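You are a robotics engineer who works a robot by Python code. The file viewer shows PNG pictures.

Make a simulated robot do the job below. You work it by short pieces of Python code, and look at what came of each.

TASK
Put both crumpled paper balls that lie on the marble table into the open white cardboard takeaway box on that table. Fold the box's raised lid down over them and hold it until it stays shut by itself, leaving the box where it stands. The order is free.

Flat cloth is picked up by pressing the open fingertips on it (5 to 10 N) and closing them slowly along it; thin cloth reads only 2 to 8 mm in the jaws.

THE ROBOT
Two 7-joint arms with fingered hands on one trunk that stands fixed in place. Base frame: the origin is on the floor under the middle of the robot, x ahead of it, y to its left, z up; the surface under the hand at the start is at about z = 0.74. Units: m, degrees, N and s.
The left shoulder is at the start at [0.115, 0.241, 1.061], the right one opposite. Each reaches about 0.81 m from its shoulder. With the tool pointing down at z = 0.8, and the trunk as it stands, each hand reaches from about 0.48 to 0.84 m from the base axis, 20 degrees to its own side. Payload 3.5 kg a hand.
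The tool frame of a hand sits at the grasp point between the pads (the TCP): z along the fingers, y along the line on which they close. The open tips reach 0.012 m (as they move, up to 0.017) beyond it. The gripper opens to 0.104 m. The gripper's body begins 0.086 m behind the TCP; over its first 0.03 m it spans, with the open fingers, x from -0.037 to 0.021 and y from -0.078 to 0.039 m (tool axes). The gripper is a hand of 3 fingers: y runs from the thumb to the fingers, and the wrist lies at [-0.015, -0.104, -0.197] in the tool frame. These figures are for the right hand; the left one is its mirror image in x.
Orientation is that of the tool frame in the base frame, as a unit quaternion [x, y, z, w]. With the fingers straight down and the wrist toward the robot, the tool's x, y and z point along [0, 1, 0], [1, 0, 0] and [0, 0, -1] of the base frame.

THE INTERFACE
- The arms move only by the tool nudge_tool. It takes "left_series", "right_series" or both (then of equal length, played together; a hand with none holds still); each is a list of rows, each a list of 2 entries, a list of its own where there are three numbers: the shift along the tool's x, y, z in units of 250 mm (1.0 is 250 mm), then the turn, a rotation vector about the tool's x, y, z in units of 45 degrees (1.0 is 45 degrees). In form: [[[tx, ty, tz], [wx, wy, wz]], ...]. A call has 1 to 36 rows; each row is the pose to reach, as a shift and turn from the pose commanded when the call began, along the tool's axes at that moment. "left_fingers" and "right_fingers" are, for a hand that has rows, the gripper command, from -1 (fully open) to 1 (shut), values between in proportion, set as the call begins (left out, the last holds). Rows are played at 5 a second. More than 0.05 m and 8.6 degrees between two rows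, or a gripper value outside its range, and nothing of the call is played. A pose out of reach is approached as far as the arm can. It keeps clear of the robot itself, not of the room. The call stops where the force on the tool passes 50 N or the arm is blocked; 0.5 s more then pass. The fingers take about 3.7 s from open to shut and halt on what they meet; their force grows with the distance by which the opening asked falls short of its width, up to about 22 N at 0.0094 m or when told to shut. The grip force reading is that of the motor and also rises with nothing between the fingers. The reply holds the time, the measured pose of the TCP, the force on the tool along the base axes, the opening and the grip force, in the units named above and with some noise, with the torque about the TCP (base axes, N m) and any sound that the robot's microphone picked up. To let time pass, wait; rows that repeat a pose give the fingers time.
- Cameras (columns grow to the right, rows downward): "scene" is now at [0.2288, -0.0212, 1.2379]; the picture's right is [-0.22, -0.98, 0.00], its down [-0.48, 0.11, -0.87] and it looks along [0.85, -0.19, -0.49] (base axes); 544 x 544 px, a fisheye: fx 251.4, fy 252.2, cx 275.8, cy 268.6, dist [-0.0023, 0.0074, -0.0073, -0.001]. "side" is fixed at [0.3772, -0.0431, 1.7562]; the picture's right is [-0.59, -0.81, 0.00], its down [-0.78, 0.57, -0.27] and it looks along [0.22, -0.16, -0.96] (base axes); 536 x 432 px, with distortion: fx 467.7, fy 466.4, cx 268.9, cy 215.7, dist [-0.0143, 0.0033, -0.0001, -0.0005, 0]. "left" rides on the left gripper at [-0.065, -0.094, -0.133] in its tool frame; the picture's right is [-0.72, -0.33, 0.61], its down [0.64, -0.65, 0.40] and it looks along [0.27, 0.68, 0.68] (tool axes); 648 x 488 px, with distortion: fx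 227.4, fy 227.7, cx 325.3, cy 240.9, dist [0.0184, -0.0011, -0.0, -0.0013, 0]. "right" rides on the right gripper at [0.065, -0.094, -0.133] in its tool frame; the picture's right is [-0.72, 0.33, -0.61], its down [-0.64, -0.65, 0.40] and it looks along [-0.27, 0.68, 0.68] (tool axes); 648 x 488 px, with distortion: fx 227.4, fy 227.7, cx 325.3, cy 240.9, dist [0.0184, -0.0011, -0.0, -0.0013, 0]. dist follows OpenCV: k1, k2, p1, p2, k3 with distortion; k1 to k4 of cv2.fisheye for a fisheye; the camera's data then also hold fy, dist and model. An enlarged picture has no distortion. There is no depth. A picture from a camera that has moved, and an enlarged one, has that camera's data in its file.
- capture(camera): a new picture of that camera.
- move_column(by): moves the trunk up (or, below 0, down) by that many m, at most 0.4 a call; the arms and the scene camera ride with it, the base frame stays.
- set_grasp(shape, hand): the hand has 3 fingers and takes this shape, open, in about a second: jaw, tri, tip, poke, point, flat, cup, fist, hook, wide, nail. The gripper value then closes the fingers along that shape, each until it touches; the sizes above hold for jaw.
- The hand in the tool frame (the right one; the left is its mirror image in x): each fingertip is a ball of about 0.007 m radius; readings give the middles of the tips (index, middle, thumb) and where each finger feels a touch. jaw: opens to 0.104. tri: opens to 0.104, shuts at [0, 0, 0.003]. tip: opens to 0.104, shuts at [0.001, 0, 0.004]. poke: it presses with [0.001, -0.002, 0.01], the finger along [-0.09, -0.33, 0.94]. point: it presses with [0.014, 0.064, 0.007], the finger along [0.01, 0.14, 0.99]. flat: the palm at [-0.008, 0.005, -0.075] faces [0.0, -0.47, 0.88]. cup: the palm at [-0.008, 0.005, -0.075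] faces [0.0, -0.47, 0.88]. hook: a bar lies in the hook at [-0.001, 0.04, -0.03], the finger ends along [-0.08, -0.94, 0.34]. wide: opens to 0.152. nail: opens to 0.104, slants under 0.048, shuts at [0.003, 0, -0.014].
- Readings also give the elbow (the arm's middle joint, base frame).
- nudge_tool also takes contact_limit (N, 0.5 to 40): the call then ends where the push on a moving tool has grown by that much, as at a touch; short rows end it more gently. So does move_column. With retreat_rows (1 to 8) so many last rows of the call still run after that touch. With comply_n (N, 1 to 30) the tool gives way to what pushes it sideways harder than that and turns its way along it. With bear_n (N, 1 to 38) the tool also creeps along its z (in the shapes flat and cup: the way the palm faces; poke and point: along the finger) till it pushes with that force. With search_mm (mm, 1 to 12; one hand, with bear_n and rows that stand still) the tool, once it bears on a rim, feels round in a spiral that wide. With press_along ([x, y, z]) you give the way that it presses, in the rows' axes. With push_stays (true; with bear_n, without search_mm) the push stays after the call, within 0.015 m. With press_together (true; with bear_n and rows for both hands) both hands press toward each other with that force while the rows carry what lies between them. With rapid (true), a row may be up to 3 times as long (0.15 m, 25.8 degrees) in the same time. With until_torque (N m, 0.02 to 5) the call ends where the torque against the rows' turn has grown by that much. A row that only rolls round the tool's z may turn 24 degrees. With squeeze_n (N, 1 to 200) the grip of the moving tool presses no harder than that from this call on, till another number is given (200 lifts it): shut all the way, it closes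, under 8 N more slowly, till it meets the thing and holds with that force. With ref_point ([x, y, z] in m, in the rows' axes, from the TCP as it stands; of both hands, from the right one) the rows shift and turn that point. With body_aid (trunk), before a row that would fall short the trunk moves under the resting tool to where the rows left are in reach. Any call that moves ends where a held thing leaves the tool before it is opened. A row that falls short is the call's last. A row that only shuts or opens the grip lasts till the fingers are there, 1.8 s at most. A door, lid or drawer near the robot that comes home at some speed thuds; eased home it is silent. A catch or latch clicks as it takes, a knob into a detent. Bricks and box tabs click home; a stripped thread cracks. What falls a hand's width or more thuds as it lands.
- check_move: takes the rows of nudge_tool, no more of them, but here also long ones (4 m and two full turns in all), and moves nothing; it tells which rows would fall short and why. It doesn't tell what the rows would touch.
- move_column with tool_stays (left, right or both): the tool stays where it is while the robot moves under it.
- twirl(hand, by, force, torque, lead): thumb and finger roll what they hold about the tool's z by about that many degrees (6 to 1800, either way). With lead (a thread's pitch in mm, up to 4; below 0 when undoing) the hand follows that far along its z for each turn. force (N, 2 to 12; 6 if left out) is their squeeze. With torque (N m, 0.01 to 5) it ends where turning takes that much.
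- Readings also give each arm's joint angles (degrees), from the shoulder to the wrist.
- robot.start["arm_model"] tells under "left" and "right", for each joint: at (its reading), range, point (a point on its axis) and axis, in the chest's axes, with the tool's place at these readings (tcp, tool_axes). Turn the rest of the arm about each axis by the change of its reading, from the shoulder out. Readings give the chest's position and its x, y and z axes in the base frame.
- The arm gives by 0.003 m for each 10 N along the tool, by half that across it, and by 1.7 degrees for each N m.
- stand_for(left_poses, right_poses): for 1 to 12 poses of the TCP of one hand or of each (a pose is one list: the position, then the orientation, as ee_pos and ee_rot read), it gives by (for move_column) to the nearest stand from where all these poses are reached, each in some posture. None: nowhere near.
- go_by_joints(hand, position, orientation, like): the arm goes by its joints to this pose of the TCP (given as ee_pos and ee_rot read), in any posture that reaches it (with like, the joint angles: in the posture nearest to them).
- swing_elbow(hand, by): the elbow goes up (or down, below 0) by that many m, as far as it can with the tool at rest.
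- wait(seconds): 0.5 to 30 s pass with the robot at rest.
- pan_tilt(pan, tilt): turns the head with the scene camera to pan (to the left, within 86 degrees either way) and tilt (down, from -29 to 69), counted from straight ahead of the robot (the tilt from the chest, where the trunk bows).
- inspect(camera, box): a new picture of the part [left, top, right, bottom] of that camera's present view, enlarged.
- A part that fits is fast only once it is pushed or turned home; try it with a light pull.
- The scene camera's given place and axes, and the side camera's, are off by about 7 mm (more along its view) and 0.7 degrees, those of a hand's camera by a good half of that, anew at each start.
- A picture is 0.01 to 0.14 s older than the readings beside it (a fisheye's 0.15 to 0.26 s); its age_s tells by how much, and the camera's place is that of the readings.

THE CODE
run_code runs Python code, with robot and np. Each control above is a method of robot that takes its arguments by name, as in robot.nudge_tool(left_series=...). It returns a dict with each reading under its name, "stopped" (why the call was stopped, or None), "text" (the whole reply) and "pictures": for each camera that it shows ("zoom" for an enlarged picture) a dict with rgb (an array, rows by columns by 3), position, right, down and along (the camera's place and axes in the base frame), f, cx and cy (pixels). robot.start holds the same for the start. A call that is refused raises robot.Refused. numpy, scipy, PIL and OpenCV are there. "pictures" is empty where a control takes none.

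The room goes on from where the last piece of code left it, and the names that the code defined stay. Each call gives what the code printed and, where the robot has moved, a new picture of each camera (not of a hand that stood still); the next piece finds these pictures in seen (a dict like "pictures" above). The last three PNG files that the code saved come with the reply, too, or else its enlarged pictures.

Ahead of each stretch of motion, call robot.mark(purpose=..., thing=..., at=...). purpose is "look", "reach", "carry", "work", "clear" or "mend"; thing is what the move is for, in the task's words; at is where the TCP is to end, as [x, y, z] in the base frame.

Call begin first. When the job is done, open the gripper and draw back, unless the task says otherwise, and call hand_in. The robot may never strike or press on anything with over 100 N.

Request:
begin()

```text
The code runs in /workdir/runs/start0.
time: 0.0
left_ee_pos: [0.5639, 0.0715, 1.1124]
left_ee_rot: [0.706, 0.708, -0.001, -0.001]
left_force: [-0.4, -0.4, -0.5]
left_moment: [0.0, -0.01, 0.02]
left_finger_gap: 0.1036
left_grip_force: 0.0
left_shape: jaw
left_fingertips: [[-0.0054, 0.0579, 0.0032], [0.0107, 0.0587, 0.0045], [0.0006, -0.0596, 0.0024]]
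left_joint angles: [116.6, 15.1, -54.6, 89.4, 62.0, -115.2, 60.1]
left_elbow: [0.4037, 0.2972, 1.135]
right_ee_pos: [0.4079, -0.3551, 1.0378]
right_ee_rot: [0.707, 0.707, 0.0, 0.0]
right_force: [0.5, 0.0, -0.8]
right_moment: [-0.03, 0.01, 0.02]
right_finger_gap: 0.1037
right_grip_force: 0.0
right_shape: jaw
right_fingertips: [[0.006, 0.0579, 0.0027], [-0.0103, 0.0588, 0.0043], [0.0001, -0.0596, 0.002]]
right_joint angles: [48.9, 115.1, -3.9, 132.5, 104.3, -67.8, 39.6]
right_elbow: [0.07, -0.5118, 1.1854]
trunk travel left (down, up): [-0.16, 0.594]
chest position: [0.097, 0.0005, 1.0663]
chest axes: [[0.9639, 0.0002, -0.2661], [-0.0002, 1.0, 0.0], [0.2661, 0.0001, 0.9639]]
head pan, tilt: [-12.6, 29.5]
at 0 s; pictures: scene, right, left, side
```

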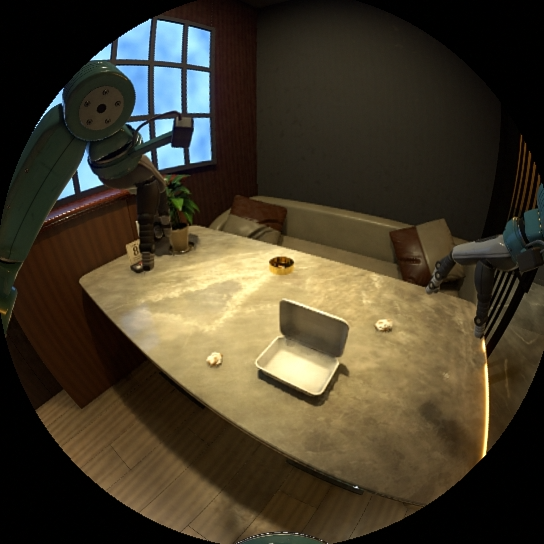

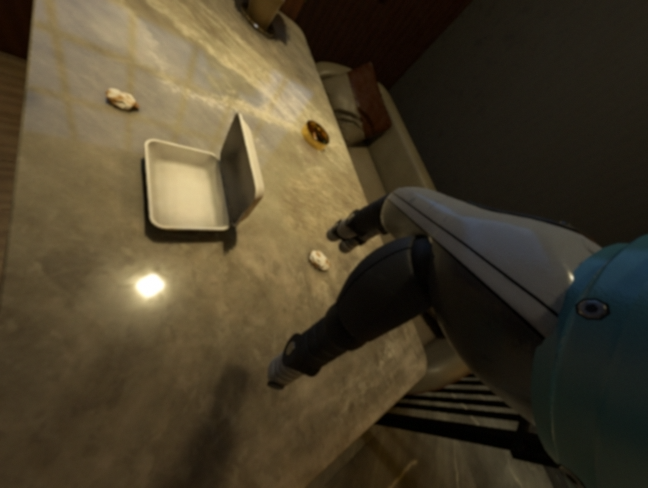

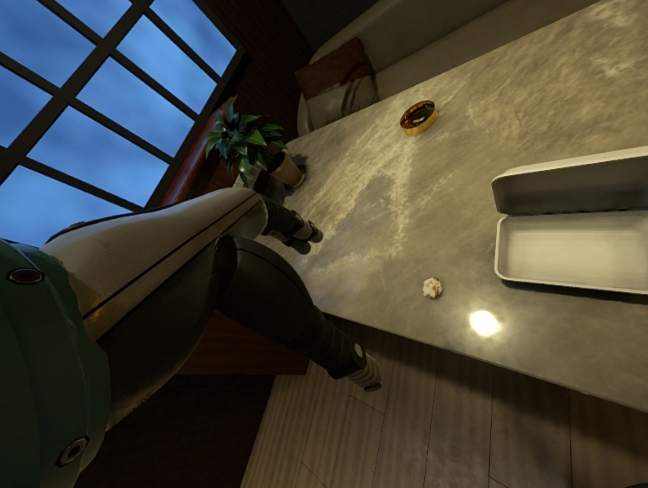

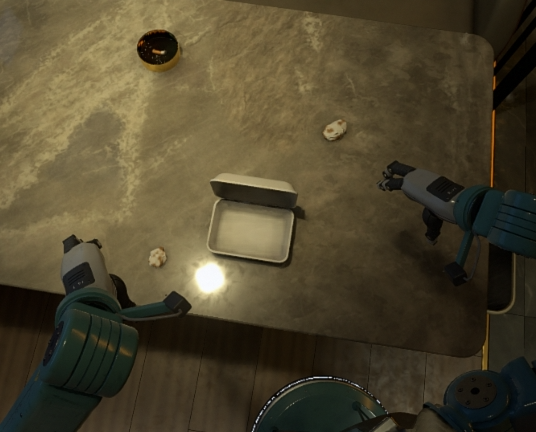

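```python
import numpy as np, cv2
from PIL import Image
S=robot.start
print(S.keys())
for k,v in S['pictures'].items():
    print(k,{a:(b if a!='rgb' else b.shape) for a,b in v.items()})
print(S['arm_model'])
z1=robot.inspect(camera='side',box=[195,160,315,280])
z2=robot.inspect(camera='scene',box=[245,285,365,405])
z3=robot.inspect(camera='right',box=[130,100,280,250])
for z in (z1,z2,z3):
    print({a:(b if a!='rgb' else b.shape) for a,b in z['pictures']['zoom'].items()})
```

```text
dict_keys(['stopped', 'text', 'time', 'left_ee_pos', 'left_ee_rot', 'left_force', 'left_moment', 'left_finger_gap', 'left_grip_force', 'left_shape', 'left_fingertips', 'left_joint angles', 'left_elbow', 'right_ee_pos', 'right_ee_rot', 'right_force', 'right_moment', 'right_finger_gap', 'right_grip_force', 'right_shape', 'right_fingertips', 'right_joint angles', 'right_elbow', 'trunk travel left (down, up)', 'chest position', 'chest axes', 'head pan, tilt', 'pictures', 'arm_model'])
scene {'position': array([ 0.2288, -0.0212,  1.2379]), 'right': array([-0.2176, -0.976 ,  0.    ]), 'down': array([-0.4813,  0.1073, -0.87  ]), 'along': array([ 0.8491, -0.1893, -0.4931]), 'f': 251.4, 'cx': 275.8, 'cy': 268.6, 'fy': 252.2, 'dist': array([-0.0023,  0.0074, -0.0073, -0.001 ]), 'model': 'fisheye', 'age_s': 0.205, 'rgb': (544, 544, 3)}
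right {'position': array([ 0.3112, -0.2904,  1.1711]), 'right': array([ 0.326 , -0.7191,  0.6136]), 'down': array([-0.6523, -0.641 , -0.4046]), 'along': array([ 0.6843, -0.2683, -0.678 ]), 'f': 227.4, 'cx': 325.3, 'cy': 240.9, 'fy': 227.7, 'dist': array([ 0.0184, -0.0011, -0.    , -0.0013,  0.    ]), 'model': 'radial', 'age_s': 0.11, 'rgb': (488, 648, 3)}
left {'position': array([0.4708, 0.0058, 1.246 ]), 'right': array([-0.3254, -0.7191, -0.6139]), 'down': array([-0.6536,  0.6403, -0.4035]), 'along': array([ 0.6833,  0.2699, -0.6784]), 'f': 227.4, 'cx': 325.3, 'cy': 240.9, 'fy': 227.7, 'dist': array([ 0.0184, -0.0011, -0.    , -0.0013,  0.    ]), 'model': 'radial', 'age_s': 0.104, 'rgb': (488, 648, 3)}
side {'position': array([ 0.3772, -0.0431,  1.7562]), 'right': array([-0.5915, -0.8063,  0.    ]), 'down': array([-0.7767,  0.5698, -0.2685]), 'along': array([ 0.2165, -0.1588, -0.9633]), 'f': 467.7, 'cx': 268.9, 'cy': 215.7, 'fy': 466.4, 'dist': array([-0.0143,  0.0033, -0.0001, -0.0005,  0.    ]), 'model': 'radial', 'age_s': 0.1, 'rgb': (432, 536, 3)}
{'left': {'at': [116.61, 15.14, -54.58, 89.4, 62.01, -115.17, 60.05], 'range': [[-66.0, 170.0], [-23.0, 147.0], [-147.0, 147.0], [2.0, 144.0], [-164.0, 164.0], [-115.0, 115.0], [-172.0, 172.0]], 'point': [[0.02, 0.1735, 0.0], [0.02, 0.2405, 0.0], [0.0981, 0.2641, 0.0391], [0.2783, 0.2967, 0.148], [0.2978, 0.2346, 0.2153], [0.2864, 0.0862, 0.3323], [0.3299, 0.0862, 0.2987]], 'axis': [[0.0, -1.0, 0.0], [-0.4478, 0.0, 0.8941], [-0.8631, -0.2611, -0.4323], [0.5003, -0.5595, -0.6609], [0.0603, 0.7839, -0.618], [-0.5279, -0.5004, -0.6862], [-0.7924, -0.0006, 0.61]], 'slides': [False, False, False, False, False, False, False], 'tcp': [0.4395, 0.0712, 0.1699], 'tool_axes': [[-0.0014, 1.0, -0.0007], [0.9641, 0.0015, 0.2657], [0.2657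, -0.0003, -0.9641]]}, 'right': {'at': [48.9, 115.15, -3.92, 132.5, 104.33, -67.82, 39.6], 'range': [[-66.0, 170.0], [-23.0, 147.0], [-147.0, 147.0], [2.0, 144.0], [-164.0, 164.0], [-115.0, 115.0], [-172.0, 172.0]], 'point': [[0.02, -0.1735, 0.0], [0.02, -0.2405, 0.0], [-0.009, -0.3224, 0.0253], [-0.0564, -0.5144, 0.1047], [0.0159, -0.4815, 0.1543], [0.1549, -0.3698, 0.2178], [0.1985, -0.3698, 0.1843]], 'axis': [[0.0, -1.0, 0.0], [-0.6574, 0.0, -0.7535], [-0.3202, -0.9052, 0.2793], [-0.6356, 0.4239, 0.6452], [0.7342, 0.5902, 0.3356], [0.3884, -0.7706, 0.5054], [0.7928, -0.0002, -0.6095]], 'slides': [False, False, False, False, False, False, False], 'tcp': [0.3081, -0.3547, 0.0555], 'tool_axes': [[0.0002, 1.0, 0.0], [0.9639, -0.0002, 0.2663], [0.2663, 0.0, -0.9639]]}}
{'position': array([ 0.3772, -0.0431,  1.7562]), 'right': array([-0.5915, -0.8063,  0.    ]), 'down': array([-0.7767,  0.5698, -0.2685]), 'along': array([ 0.2165, -0.1588, -0.9633]), 'f': 1684.7, 'cx': 317.9, 'cy': 201.3, 'age_s': 0.1, 'rgb': (434, 536, 3)}
{'position': array([ 0.2288, -0.0212,  1.2379]), 'right': array([-0.2176, -0.976 ,  0.    ]), 'down': array([-0.4813,  0.1073, -0.87  ]), 'along': array([ 0.8491, -0.1893, -0.4931]), 'f': 961.5, 'cx': 138.5, 'cy': -63.2, 'age_s': 0.205, 'rgb': (544, 544, 3)}
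{'position': array([ 0.3112, -0.2904,  1.1711]), 'right': array([ 0.326 , -0.7191,  0.6136]), 'down': array([-0.6523, -0.641 , -0.4046]), 'along': array([ 0.6843, -0.2683, -0.678 ]), 'f': 745.8, 'cx': 712.6, 'cy': 457.8, 'age_s': 0.11, 'rgb': (488, 648, 3)}
at 0 s; pictures: 002_zoom.png, 003_zoom.png, 004_zoom.png
```

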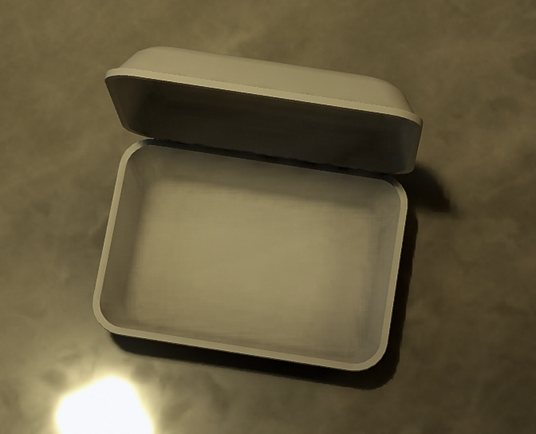

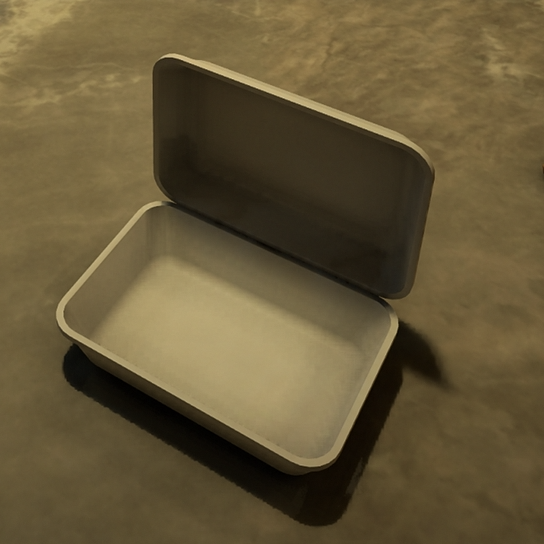

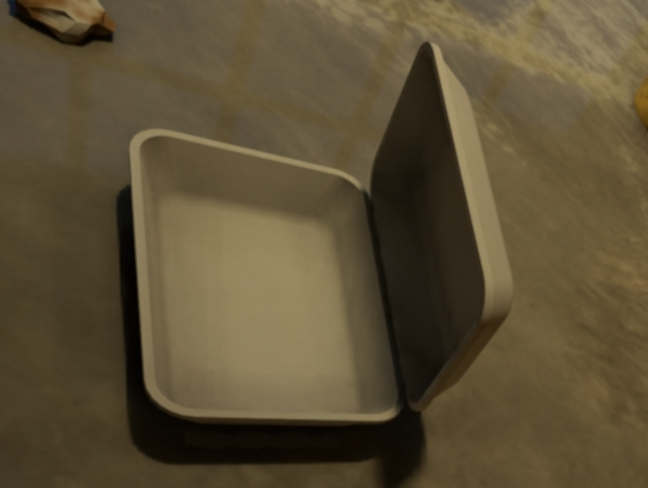

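```python
Z={}
Z['side_box']=z1['pictures']['zoom'];Z['scene_box']=z2['pictures']['zoom'];Z['right_box']=z3['pictures']['zoom']
def zoom(name,cam,box):
    Z[name]=robot.inspect(camera=cam,box=box)['pictures']['zoom']; return Z[name]
zoom('left_box','left',[480,140,648,300])
def sq(c,r): return [c[0]-r,c[1]-r,c[0]+r,c[1]+r]
zoom('side_A','side',sq((157,257),22));zoom('scene_A','scene',sq((214,359),22));zoom('right_A','right',sq((121,99),25));zoom('left_A','left',sq((432,288),25))
zoom('side_B','side',sq((335,129),22));zoom('scene_B','scene',sq((384,325),22));zoom('right_B','right',sq((319,260),25))
def tile(names,fn,h=480):
    ims=[Image.fromarray(Z[n]['rgb']) for n in names]
    print([ (n,i.size) for n,i in zip(names,ims)])
    W=sum(i.size[0] for i in ims);H=max(i.size[1] for i in ims)
    o=Image.new('RGB',(W,H));x=0
    for i in ims:o.paste(i,(x,0));x+=i.size[0]
    o.save(fn)
tile(['left_box'],'a.png');tile(['side_A','scene_A','right_A','left_A'],'b.png');tile(['side_B','scene_B','right_B'],'c.png')
```

```text
[('left_box', (648, 488))]
[('side_A', (536, 434)), ('scene_A', (544, 544)), ('right_A', (648, 488)), ('left_A', (648, 488))]
[('side_B', (536, 434)), ('scene_B', (544, 544)), ('right_B', (648, 488))]
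at 0 s; pictures: a.png, c.png
```

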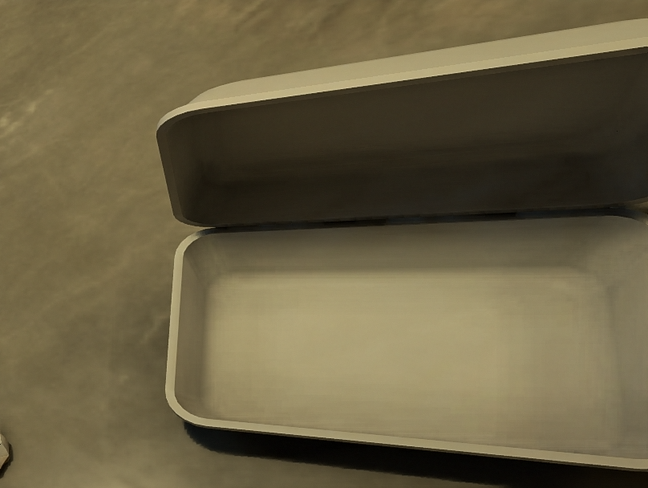

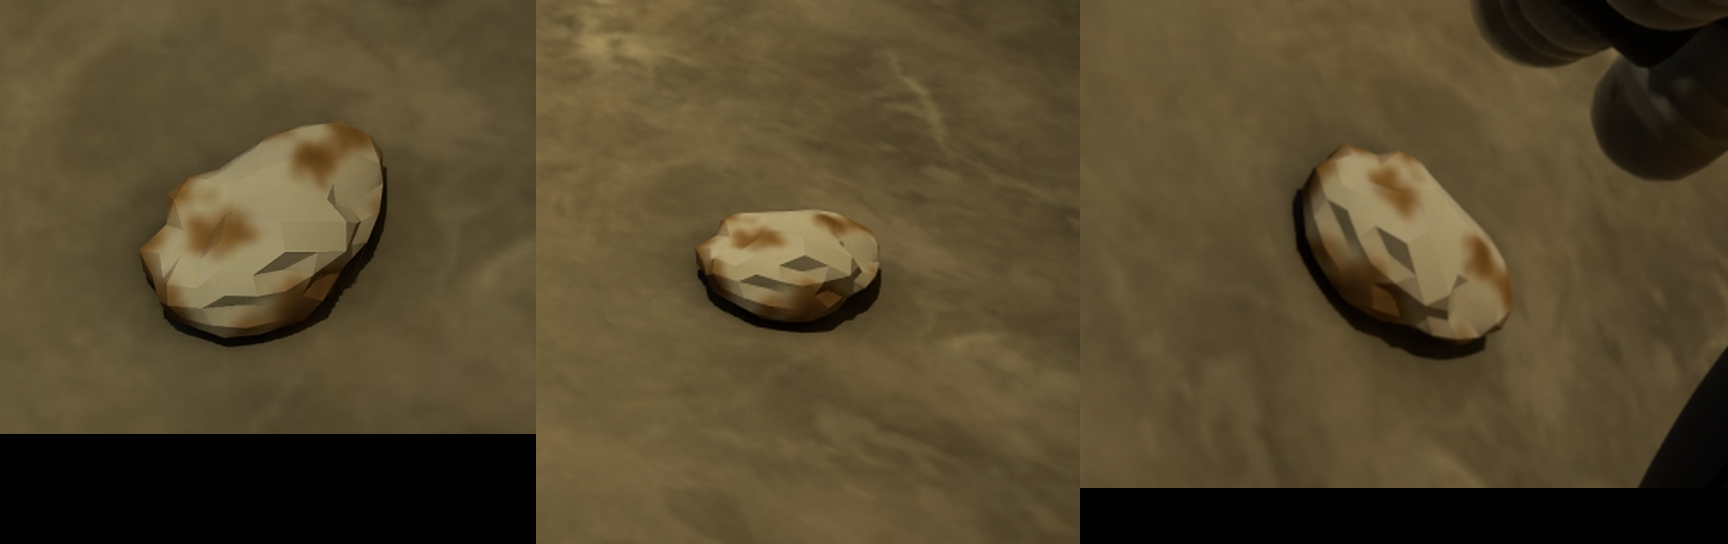

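```python
tile(['side_A','scene_A'],'b.png');tile(['right_A','left_A'],'c.png')
```

```text
[('side_A', (536, 434)), ('scene_A', (544, 544))]
[('right_A', (648, 488)), ('left_A', (648, 488))]
at 0 s; pictures: b.png, c.png
```

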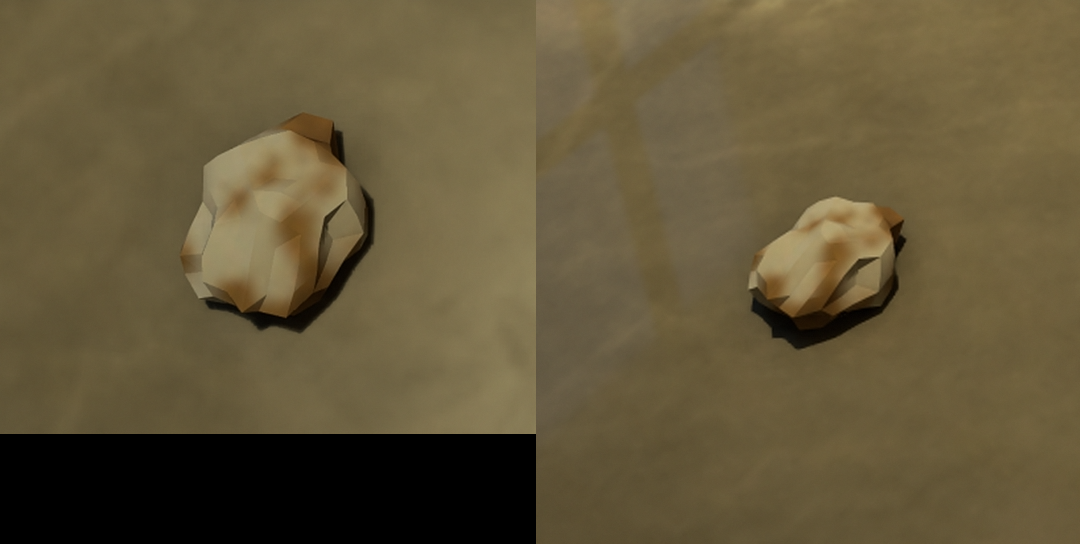

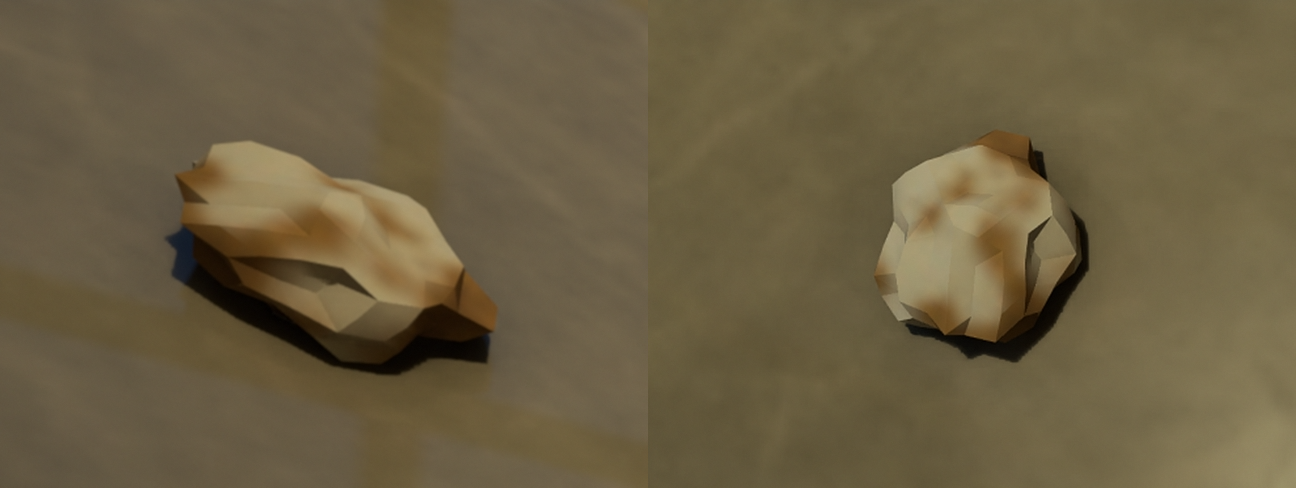

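```python
np.set_printoptions(precision=4,suppress=True,linewidth=150)
def ray(c,u,v):
    f=c['f'];fy=c.get('fy',f)
    if 'dist' in c:
        K=np.array([[f,0,c['cx']],[0,fy,c['cy']],[0,0,1.]])
        p=np.array([[[u,v]]],float)
        if c['model']=='fisheye': x,y=cv2.fisheye.undistortPoints(p,K,np.array(c['dist'],float)).ravel()
        else: x,y=cv2.undistortPoints(p,K,np.array(c['dist'],float)).ravel()
    else: x,y=(u-c['cx'])/f,(v-c['cy'])/fy
    d=c['along']+x*c['right']+y*c['down']
    return np.array(c['position']),d/np.linalg.norm(d)
def proj(c,P):
    P=np.atleast_2d(P)-c['position']
    X=np.stack([P@c['right'],P@c['down'],P@c['along']],1)
    f=c['f'];fy=c.get('fy',f)
    if 'dist' in c:
        K=np.array([[f,0,c['cx']],[0,fy,c['cy']],[0,0,1.]])
        if c['model']=='fisheye': return cv2.fisheye.projectPoints(X[None],np.zeros(3),np.zeros(3),K,np.array(c['dist'],float))[0].reshape(-1,2)
        return cv2.projectPoints(X,np.zeros(3),np.zeros(3),K,np.array(c['dist'],float))[0].reshape(-1,2)
    return np.stack([c['cx']+f*X[:,0]/X[:,2],c['cy']+fy*X[:,1]/X[:,2]],1)
def tri(obs):
    A=np.zeros((3,3));b=np.zeros(3);R=[]
    for c,u,v in obs:
        if isinstance(c,str): c=Z[c]
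        o,d=ray(c,u,v);M=np.eye(3)-np.outer(d,d);A+=M;b+=M@o;R.append((o,M))
    p=np.linalg.solve(A,b)
    return p,np.array([np.linalg.norm(M@(p-o)) for o,M in R])
def onz(c,u,v,z):
    if isinstance(c,str): c=Z[c]
    o,d=ray(c,u,v);return o+d*(z-o[2])/d[2]
print('A',tri([('side_A',274,220),('scene_A',825-536,264),('right_A',333,255),('left_A',978-648,240)]))
print('A hands',tri([('right_A',333,255),('left_A',978-648,240)]))
print('A tip',tri([('side_A',333,119),('scene_A',904-536,218),('right_A',494,332),('left_A',1031-648,138)]))
print('A tip2',tri([('side_A',243,312),('scene_A',768-536,298),('right_A',176,177),('left_A',946-648,335)]))
print('A crease',tri([('side_A',347,199),('scene_A',879-536,256),('right_A',378,301),('left_A',1052-648,216)]))
print('B',tri([('side_B',265,232),('scene_B',790-536,263),('right_B',1405-1080,244)]))
print('B spot',tri([('side_B',222,232),('scene_B',760-536,238),('right_B',1395-1080,187)]))
print('B spot2',tri([('side_B',315,160),('scene_B',830-536,223),('right_B',1482-1080,258)]))
print('B dent',tri([('side_B',286,262),('scene_B',803-536,263),('right_B',1394-1080,251)]))
for n,pts in {'side_A':[(333,119),(204,165),(181,256),(198,297),(290,317),(368,228),(347,170)],'side_B':[(140,250),(180,182),(335,123),(382,165),(365,240),(300,318),(230,338),(165,310)]}.items():
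    print(n);print(np.array([onz(n,*p,0.755) for p in pts]))
```

```text
A (array([0.6677, 0.0418, 0.7362]), array([0.0069, 0.0025, 0.0028, 0.0068]))
A hands (array([0.6585, 0.0357, 0.7479]), array([0.0005, 0.0005]))
A tip (array([0.6794, 0.0186, 0.7365]), array([0.0068, 0.0021, 0.0027, 0.0065]))
A tip2 (array([0.6524, 0.0579, 0.7432]), array([0.0068, 0.0017, 0.0029, 0.0059]))
A crease (array([0.6602, 0.0255, 0.7438]), array([0.0067, 0.002 , 0.0025, 0.0062]))
B (array([ 0.6881, -0.4715,  0.725 ]), array([0.0034, 0.0014, 0.0041]))
B spot (array([ 0.6901, -0.4571,  0.7381]), array([0.0028, 0.0015, 0.0034]))
B spot2 (array([ 0.6928, -0.4888,  0.7362]), array([0.0034, 0.0013, 0.0045]))
B dent (array([ 0.6754, -0.4654,  0.7366]), array([0.0029, 0.0004, 0.0033]))
side_A
[[0.6806 0.0193 0.755 ]
 [0.6888 0.048  0.755 ]
 [0.6745 0.0631 0.755 ]
 [0.6646 0.0649 0.755 ]
 [0.6489 0.051  0.755 ]
 [0.6554 0.0264 0.755 ]
 [0.6691 0.0231 0.755 ]]
side_B
[[ 0.6925 -0.4286  0.755 ]
 [ 0.7008 -0.4473  0.755 ]
 [ 0.6911 -0.4869  0.755 ]
 [ 0.6757 -0.4891  0.755 ]
 [ 0.6628 -0.4735  0.755 ]
 [ 0.6561 -0.4484  0.755 ]
 [ 0.6619 -0.4318  0.755 ]
 [ 0.6767 -0.4238  0.755 ]]
at 0 s; pictures: none, as the robot has not moved
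```

```python
from scipy.spatial.transform import Rotation as Rot
from PIL import ImageDraw
def tips(r,h):
    return np.array(r[h+'_ee_pos'])+Rot.from_quat(r[h+'_ee_rot']).apply(np.array(r[h+'_fingertips']))
TP={h:tips(S,h) for h in ('left','right')}
print(TP)
names=[]
for cam,hands,r in (('side',('left','right'),20),('scene',('left','right'),25),('left',('left',),35),('right',('right',),35)):
    for h in hands:
        p=proj(S['pictures'][cam],TP[h])
        for nm,c in (('f',p[:2].mean(0)),('t',p[2])):
            n=f'{cam}_{h}_{nm}';zoom(n,cam,sq(np.round(c).astype(int).tolist(),r));names.append(n)
def bright(a,g=0.55): return (255*(a/255.)**g).astype(np.uint8)
def sheet(names,fn,pts=None,cols=2,g=0.55):
    w=max(Z[n]['rgb'].shape[1] for n in names);h=max(Z[n]['rgb'].shape[0] for n in names)
    o=Image.new('RGB',(w*cols,h*((len(names)+cols-1)//cols)))
    for i,n in enumerate(names):
        im=Image.fromarray(bright(Z[n]['rgb'],g));d=ImageDraw.Draw(im);d.text((4,4),n,fill=(255,255,0))
        if pts is not None:
            for P in pts:
                dep=(P-Z[n]['position'])@Z[n]['along']
                if dep<=0: continue
                u,v=proj(Z[n],P)[0];r=0.007*Z[n]['f']/dep
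                d.ellipse([u-r,v-r,u+r,v+r],outline=(255,0,0))
        o.paste(im,((i%cols)*w,(i//cols)*h))
    o.save(fn);print(fn,w,h)
allt=np.vstack([TP['left'],TP['right']])
sheet(names[:4],'a.png',allt);sheet(names[4:8],'b.png',allt);sheet(names[8:],'c.png',allt)
```

```text
{'left': array([[0.6218, 0.0663, 1.109 ],
       [0.6226, 0.0824, 1.1077],
       [0.5043, 0.0719, 1.1102]]), 'right': array([[ 0.4658, -0.3491,  1.0351],
       [ 0.4667, -0.3654,  1.0335],
       [ 0.3483, -0.355 ,  1.0358]])}
a.png 536 434
b.png 544 544
c.png 648 488
at 0 s; pictures: a.png, b.png, c.png
```

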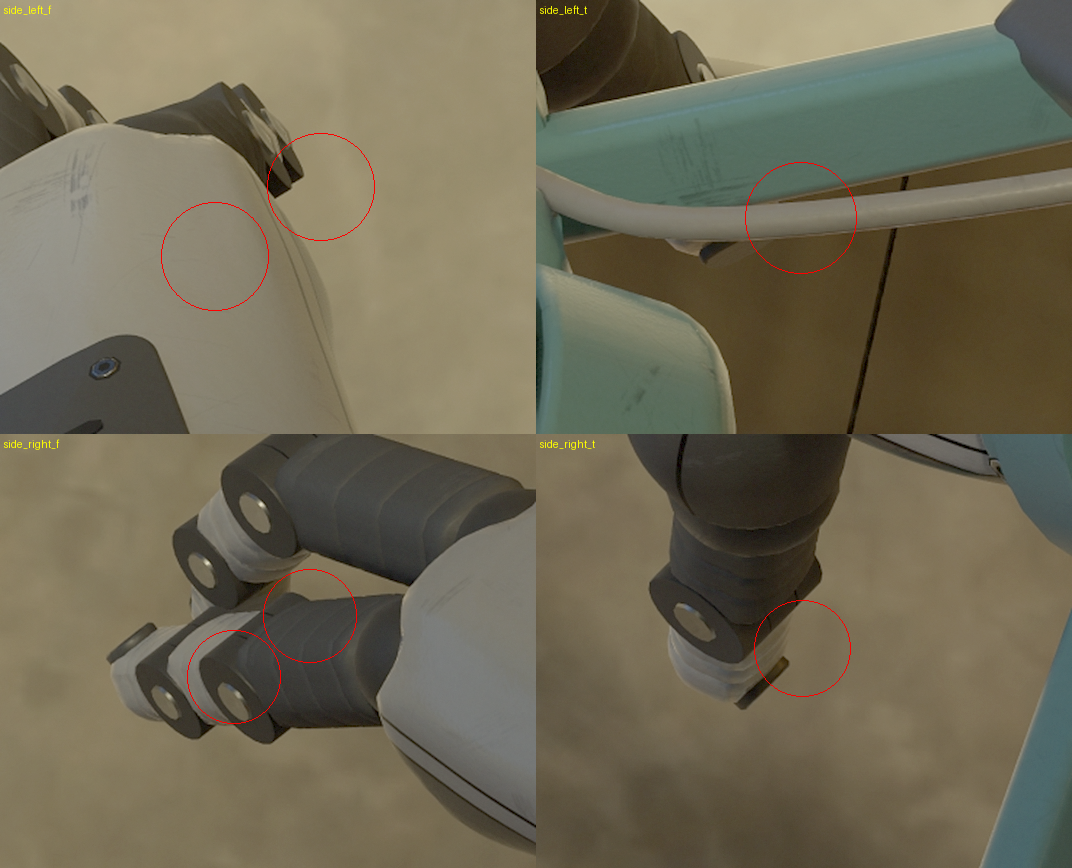

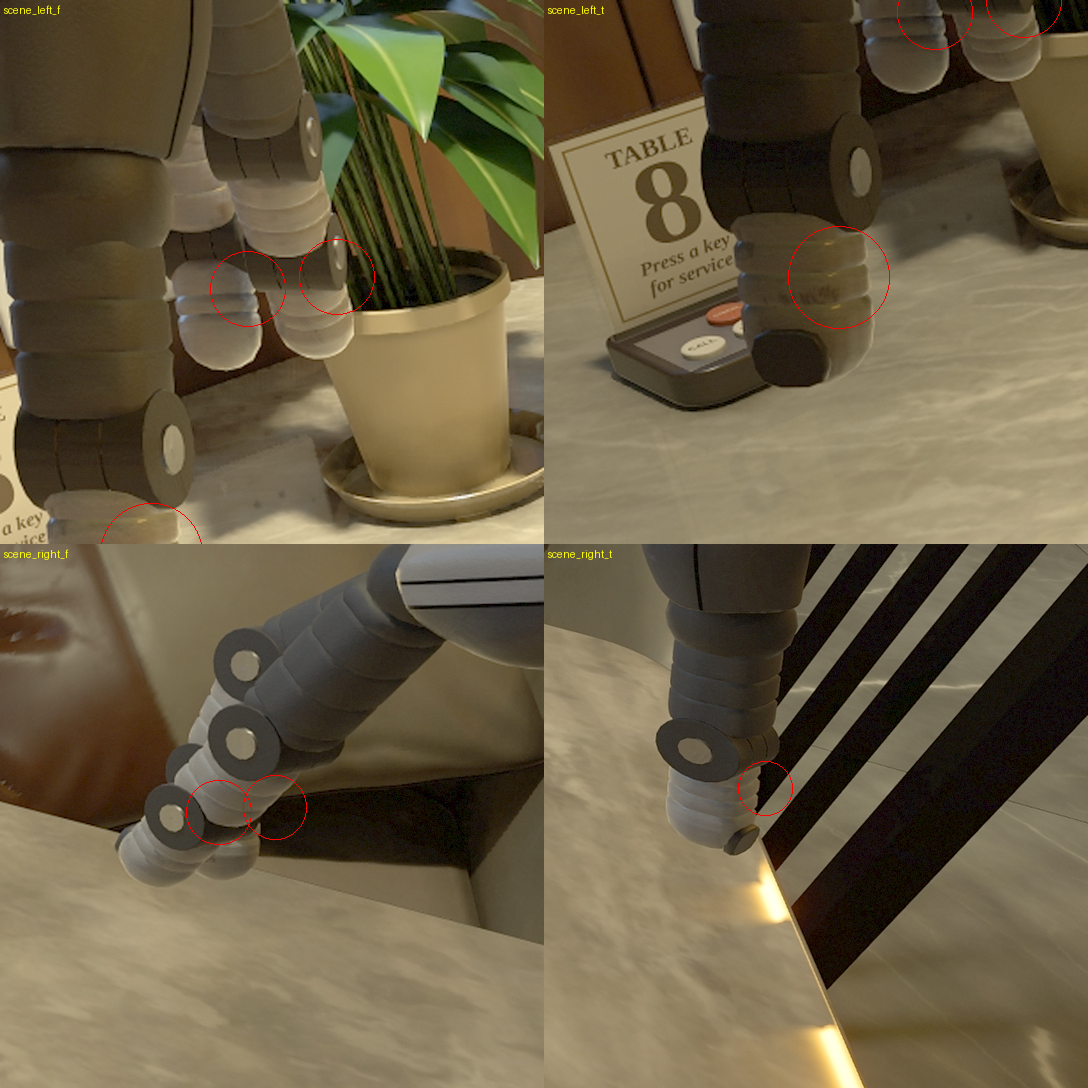

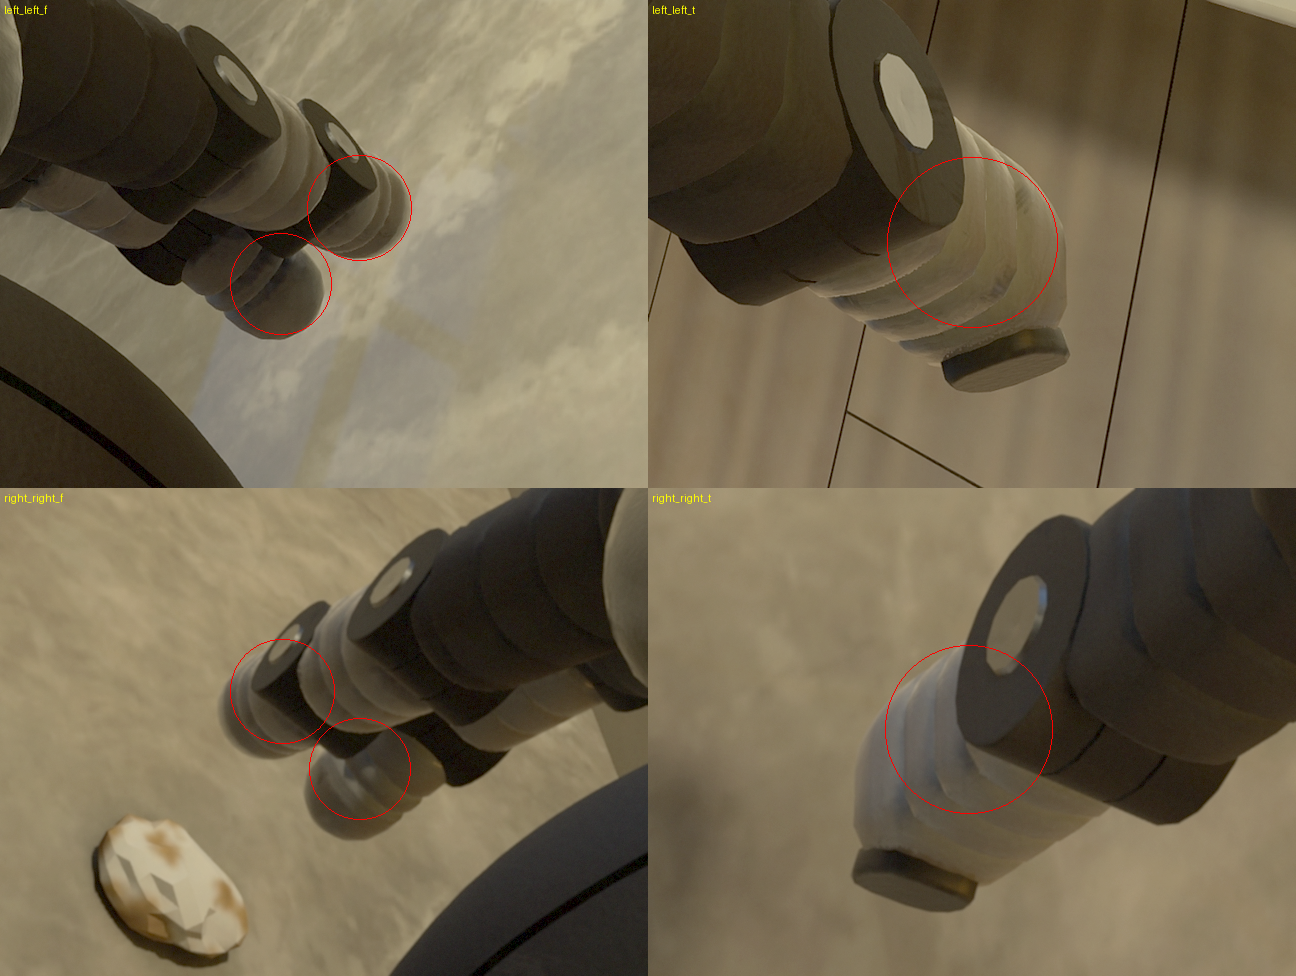

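```python
def ortho(c,ctr,z,half,res):
    g=np.arange(-half,half+1e-9,res)
    X,Y=np.meshgrid(ctr[0]+g,ctr[1]+g,indexing='ij')
    P=np.stack([X.ravel(),Y.ravel(),np.full(X.size,z)],1)
    uv=proj(c,P).reshape(len(g),len(g),2).astype(np.float32)
    return cv2.remap(c['rgb'],uv[...,0],uv[...,1],cv2.INTER_LINEAR)
def hp(a):
    a=cv2.cvtColor(a,cv2.COLOR_RGB2GRAY).astype(np.float32)
    return cv2.GaussianBlur(a,(0,0),1.2)-cv2.GaussianBlur(a,(0,0),8)
sd=S['pictures']['side']
grid=[onz(sd,u,v,0.735) for u,v in [(50,60),(50,150),(120,130),(130,200),(200,120),(240,50),(270,120),(315,50),(390,60),(440,80),(400,120),(345,200),(350,280),(410,300),(290,300),(110,225),(30,230)]]
tex=[]
for P in grid:
    obs={};W={}
    for cam in ('side','scene','left','right'):
        c=S['pictures'][cam];H,Wd=c['rgb'].shape[:2]
        cs=proj(c,np.array([P+[a,b,0] for a in(-.06,.06) for b in (-.06,.06)]))
        p0=proj(c,P)[0]
        if not(15<p0[0]<Wd-15 and 15<p0[1]<H-15): continue
        box=[int(max(0,cs[:,0].min())),int(max(0,cs[:,1].min())),int(min(Wd,cs[:,0].max())),int(min(H,cs[:,1].max()))]
        zc=robot.inspect(camera=cam,box=box)['pictures']['zoom']
        W[cam]=(zc,hp(ortho(zc,P,0.735,0.06,0.0005)))
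    T=W['side'][1][65:-65,65:-65]
    o=[('side',W['side'][0],*proj(W['side'][0],P)[0])];s=''
    for cam in W:
        if cam=='side':continue
        m=cv2.matchTemplate(W[cam][1],T,cv2.TM_CCOEFF_NORMED);_,mx,_,loc=cv2.minMaxLoc(m)
        d=np.array([loc[1]-65,loc[0]-65,0])*0.0005
        s+=f' {cam} {mx:.2f} {d[:2]*1000}'
        if mx>0.55:o.append((cam,W[cam][0],*proj(W[cam][0],P+d)[0]))
    print(P[:2],s)
    if len(o)>1: tex.append((P,o))
Image.new('RGB',(8,8)).save('a.png')
```

```text
[ 1.2595 -0.0092]  scene 0.95 [-26.5  -0.5] left 0.99 [-12.5  -6.5] right 0.96 [-8.  -0.5]
[1.0434 0.1103]  scene 0.97 [-21.  -3.] left 0.99 [-11.5  -6.5] right 0.99 [-9. -1.]
[ 0.9895 -0.0505]  scene 0.96 [-19.5   0. ] left 0.99 [-11.5  -6.5] right 0.98 [-8.5 -2.5]
[0.825  0.0229]  scene 0.97 [-16.5  -1.5] left 0.99 [-11.5  -6.5] right 0.98 [-9.5 -2.5]
[ 0.898  -0.2196]  scene 0.19 [-19.   24.5] left 0.98 [-12.   -6.5] right 0.97 [-8.5 -4.5]
[ 1.0003 -0.4099]  scene 0.97 [-19.5   7. ] left 0.99 [-12.5  -6. ] right 0.99 [-7.5 -5. ]
[ 0.7984 -0.3554]  scene 0.48 [-15.    4.5] left 0.98 [-12.   -6.5] right 0.99 [-8.5 -6. ]
[ 0.8886 -0.5624]  scene 0.98 [-17.    9.5] left 0.60 [-12.  -5.] right 0.24 [-20.5 -31. ]
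[ 0.7547 -0.6966]  scene 0.95 [-14.  11.] right 0.18 [  2.5 -30.5]
[ 0.6381 -0.7599]  scene 0.97 [-11.5  11.5] right 0.41 [-7.5 -9. ]
[ 0.6134 -0.6081]  scene 0.95 [-11.5   9. ] right 0.16 [32.5 32.5]
[ 0.5338 -0.3741]  scene 0.95 [-10.   5.] right 0.96 [-10.   -7.5]
[ 0.384  -0.2678]  scene 0.93 [-7.5  3. ] right 0.78 [-11.5  -8. ]
[ 0.2732 -0.3452]  scene 0.92 [-5.5  4. ] right 0.76 [-11.  -9.]
[ 0.427  -0.1361]  scene 0.92 [-8.5  1. ] right 0.92 [-11.5  -6.5]
[0.8012 0.0906]  scene 0.94 [-16.   -2.5] left 0.99 [-11.5  -6.5] right 0.95 [-10.5  -2. ]
[0.8981 0.2425]  scene 0.91 [-18.  -6.] left 0.97 [-11.  -6.]
at 0 s; pictures: a.png
```

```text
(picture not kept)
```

```python
from scipy.optimize import least_squares
cams=['side','scene','left','right']
def corr(c,e):
    # e: 3 translation, 3 rotation in the camera's own axes
    B=np.stack([c['right'],c['down'],c['along']],1)
    B2=B@Rot.from_rotvec(e[3:]).as_matrix()
    o=dict(c);o['position']=c['position']+B@e[:3];o['right'],o['down'],o['along']=B2.T
    return o
known=[('scene_left_f',318,322,TP['left'][0],.0008),('scene_left_f',222,331,TP['left'][1],.0008),('scene_left_t',268,328,TP['left'][2],.002),
('scene_right_f',158,309,TP['right'][0],.0008),('scene_right_f',227,303,TP['right'][1],.0008),('scene_right_t',159,274,TP['right'][2],.002),
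('side_right_f',155,244,TP['right'][0],.001),('side_right_t',184,212,TP['right'][2],.002),
('left_left_f',357,208,TP['left'][0],.0007),('left_left_f',274,288,TP['left'][1],.0007),('left_left_t',330,255,TP['left'][2],.002),
('right_right_f',272,218,TP['right'][0],.0007),('right_right_f',356,300,TP['right'][1],.0007),('right_right_t',295,285,TP['right'][2],.002)]
free=[[('side_A',333,119),('scene_A',904-536,218),('right_A',494,332),('left_A',1031-648,138)],
[('side_A',243,312),('scene_A',768-536,298),('right_A',176,177),('left_A',946-648,335)],
[('side_A',347,199),('scene_A',879-536,256),('right_A',378,301),('left_A',1052-648,216)],
[('side_B',286,262),('scene_B',803-536,263),('right_B',1394-1080,251)]]
def merr(c,P,u,v):
    return (proj(c,P)[0]-[u,v])/c['f']*((P-c['position'])@c['along'])*( ((P-c['position'])@c['along'])/np.linalg.norm(P-c['position']))**.5
def res(x):
    E={c:x[6*i:6*i+6] for i,c in enumerate(cams)};zt=x[24];r=[]
    for c in cams:
        k=1 if c in('side','scene') else .55
        r+=list(E[c]/(k*np.array([.006,.006,.009,.01,.01,.01])))
    for n,u,v,P,s in known: r+=list(merr(corr(Z[n],E[n.split('_')[0]]),P,u,v)/s)
    j=25
    for P,o in tex:
        Q=np.array([x[j],x[j+1],zt]);j+=2
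        for cam,c,u,v in o:r+=list(merr(corr(c,E[cam]),Q,u,v)/.0005)
    for o in free:
        Q=x[j:j+3];j+=3
        for n,u,v in o:r+=list(merr(corr(Z[n],E[n.split('_')[0]]),Q,u,v)/.0007)
    return np.array(r)
x0=np.concatenate([np.zeros(24),[.735]]+[P[:2] for P,o in tex]+[tri(o)[0] for o in free])
sol=least_squares(res,x0,loss='soft_l1',x_scale=.01)
E={c:sol.x[6*i:6*i+6] for i,c in enumerate(cams)};ZT=sol.x[24]
cov=np.linalg.inv(sol.jac.T@sol.jac);print('table z',ZT,np.sqrt(cov[24,24]),'rms',np.sqrt(np.mean(sol.fun**2)))
for c in cams:print(c,E[c][:3]*1000,np.degrees(E[c][3:]))
print(sol.fun[24:52].round(1));print(sol.x[-12:].reshape(4,3),np.sqrt(np.diag(cov))[-12:])
C={n:corr(Z[n],E[n.split('_')[0]]) for n in Z}
def tric(o):return tri([(C[n],u,v) for n,u,v in o])
print('A',tric([('side_A',274,220),('scene_A',825-536,264),('right_A',333,255),('left_A',978-648,240)]))
print('B',tric([('side_B',265,232),('scene_B',790-536,263),('right_B',1405-1080,244)]))
print('B spot',tric([('side_B',222,232),('scene_B',760-536,238),('right_B',1395-1080,187)]))
print('B spot2',tric([('side_B',315,160),('scene_B',830-536,223),('right_B',1482-1080,258)]))
```

```text
code7:20: RuntimeWarning: invalid value encountered in scalar power
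  return (proj(c,P)[0]-[u,v])/c['f']*((P-c['position'])@c['along'])*( ((P-c['position'])@c['along'])/np.linalg.norm(P-c['position']))**.5
table z 0.7385966710704545 0.0018602174542976507 rms 0.4059547089655832
side [ 7.1324  2.1313 -0.0824] [ 0.0236  0.2758 -0.4107]
scene [ 9.3969 -7.371  -6.775 ] [ 0.0778 -0.1723 -0.2234]
left [ 0.0293 -0.4794  1.4099] [-0.0217  0.081  -0.4487]
right [ 0.8641 -2.5988  2.659 ] [-0.1009  0.1281 -0.1717]
[-1.2 -0.1  0.6  0.5 -0.4  0.1  0.7 -0.5 -2.5 -0.4  0.5 -0.3  1.3 -0.5  0.3  0.1 -0.   0.4  0.6 -0.4 -0.5  0.2  0.3  0.2 -0.8 -0.5  0.1  0. ]
[[ 0.6724  0.0114  0.7469]
 [ 0.646   0.0502  0.753 ]
 [ 0.6537  0.0183  0.7537]
 [ 0.6609 -0.4608  0.7609]] [0.002  0.0008 0.0021 0.0019 0.0008 0.0021 0.0019 0.0008 0.0021 0.0021 0.0017 0.0023]
A (array([0.661 , 0.0343, 0.7463]), array([0.0002, 0.0008, 0.0002, 0.0008]))
B (array([ 0.6733, -0.4667,  0.7496]), array([0.0002, 0.0006, 0.0006]))
B spot (array([ 0.6752, -0.4528,  0.762 ]), array([0.0003, 0.0007, 0.0006]))
B spot2 (array([ 0.6781, -0.4835,  0.76  ]), array([0.0002, 0.0003, 0.0004]))
at 0 s; pictures: none, as the robot has not moved
```

```python
rim={'side_box':[(121,160),(107,235),(93,305),(115,332),(235,352),(355,370),(386,345),(397,270),(407,200),(145,140),(385,175),(98,322),(377,364),(404,183),(130,145)],
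'scene_box':[(140,209),(100,256),(62,300),(68,337),(180,402),(298,467),(337,452),(368,390),(397,327),(57,318),(320,467),(157,201),(395,311)],
'right_box':[(130,150),(137,270),(145,380),(160,129),(250,149),(340,170),(190,420),(290,422),(380,421),(137,134),(157,407)],
'left_box':[(175,255),(170,320),(165,388),(195,424),(400,446),(620,468),(174,413),(186,235)]}
def sdf(p,a,b,r):
    q=np.abs(p)-[a-r,b-r];return np.linalg.norm(np.maximum(q,0))+min(max(q),0)-r
def axes(th): return np.array([np.cos(th),np.sin(th),0]),np.array([-np.sin(th),np.cos(th),0])
def rr(x):
    cx,cy,z,th,a,b,r=x;U,V=axes(th);o=[]
    for n,ps in rim.items():
        for p in ps:
            q=onz(C[n],*p,z)-[cx,cy,z];o.append(sdf(np.array([q@U,q@V]),a,b,r))
    return np.array(o)*1000
s=least_squares(rr,[.56,-.15,.78,-.75,.06,.09,.015],x_scale=.01);print(s.x,np.degrees(s.x[3]),s.fun.round(1))
BC=s.x[:3].copy();TH=s.x[3];U,V=axes(TH);BA,BB,BR=s.x[4:];UP=np.array([0,0,1.])
lid={'side_box':[(105,80),(113,103),(122,126),(130,75),(260,94),(400,116),(421,128),(415,165)],
'scene_box':[(153,75),(153,120),(154,170),(434,185),(424,232),(414,280),(185,60),(300,106),(410,150),(400,298),(162,193)],
'right_box':[(418,52),(395,110),(373,165),(436,65),(460,175),(484,285),(478,325),(450,363),(422,400)],
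'left_box':[(157,140),(165,178),(174,212),(190,112),(400,83),(620,53)]}
def lr(x):
    hu,hz,ang,a,b=x;o=[]
    Hh=BC+U*hu+UP*hz;L=-U*np.cos(ang)+UP*np.sin(ang);N=U*np.sin(ang)+UP*np.cos(ang)
    for n,ps in lid.items():
        for p in ps:
            O,d=ray(C[n],*p);q=O+d*((Hh-O)@N)/(d@N)-Hh
            o.append(sdf(np.array([q@L-a,q@V]),a,b,BR)*abs(d@N))
    return np.array(o)*1000
s2=least_squares(lr,[BA,0,1.7,BA,BB],x_scale=.01);print(s2.x,np.degrees(s2.x[2]),s2.fun.round(1))
def rrect(a,b,r,n=8):
    P=[]
    for k,(sx,sy) in enumerate([(1,1),(-1,1),(-1,-1),(1,-1)]):
        for t in np.linspace(0,np.pi/2,n)+k*np.pi/2:P.append([sx*(a-r)+r*np.cos(t),sy*(b-r)+r*np.sin(t)])
    return np.array(P+[P[0]])
def overlay(cs,curves,fn,k=1.5,cols=2):
    ims=[]
    for c in cs:
        im=Image.fromarray(bright(c['rgb'],.6));im=im.resize((int(im.size[0]*k),int(im.size[1]*k)),Image.LANCZOS);d=ImageDraw.Draw(im)
        for P,col in curves:d.line([tuple(p) for p in (proj(c,P)+.5)*k],fill=col)
        ims.append(im)
    w=max(i.size[0] for i in ims);h=max(i.size[1] for i in ims)
    o=Image.new('RGB',(w*cols,h*((len(ims)+cols-1)//cols)))
    for i,im in enumerate(ims):o.paste(im,((i%cols)*w,(i//cols)*h))
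    o.save(fn)
hu,hz,ang,la,lb=s2.x
HG=BC+U*hu+UP*hz
def LN(ang):return -U*np.cos(ang)+UP*np.sin(ang),U*np.sin(ang)+UP*np.cos(ang)
def lidcurve(ang,dep=0,ins=0):
    L,N=LN(ang);R=rrect(la-ins,lb-ins,BR);return HG+np.outer(R[:,0]+la,L)+np.outer(R[:,1],V)+N*dep
def basecurve(z,ins=0):
    R=rrect(BA-ins,BB-ins,BR);return np.array([BC[0],BC[1],z])+np.outer(R[:,0],U)+np.outer(R[:,1],V)
overlay([C[n] for n in rim],[(basecurve(BC[2]),'red'),(basecurve(ZT,.012),'yellow'),(lidcurve(ang),'lime'),(lidcurve(ang,.025,.012),'cyan')],'a.png',k=1.2)
print(HG,U,V)
```

```text
[ 0.5863 -0.1623  0.7768 -0.7825  0.0611  0.0881  0.0174] -44.8356925886978 [-0.4 -0.8 -0.5 -0.9 -0.2 -0.6 -0.6 -0.6 -0.5 -0.9 -0.7 -0.5 -0.   1.5  0.  -0.1 -0.4 -0.4  0.7  1.3  0.5 -1.1 -0.5 -0.7 -1.2 -0.6 -0.1 -0.  -0.3
  0.  -0.3  0.8  1.2  1.3  1.5  1.5 -0.3 -0.1  0.7 -0.1  0.1  0.3 -0.1  0.4  0.4  0.1  0.9]
[0.0614 0.0011 1.543  0.0599 0.0881] 88.40488365271247 [-0.   0.1  0.1  0.2  0.5  0.2 -0.2  0.1 -0.2 -0.  -0.3  0.8  0.6  0.4  1.5  0.2 -0.8 -0.4  0.4  0.  -0.3 -0.4  0.1 -0.1 -0.2 -0.3 -0.5 -0.9  0.1
  0.2 -0.2 -0.2 -0.4 -0.5]
[ 0.6298 -0.2056  0.7779] [ 0.7091 -0.7051  0.    ] [0.7051 0.7091 0.    ]
at 0 s; pictures: a.png
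```

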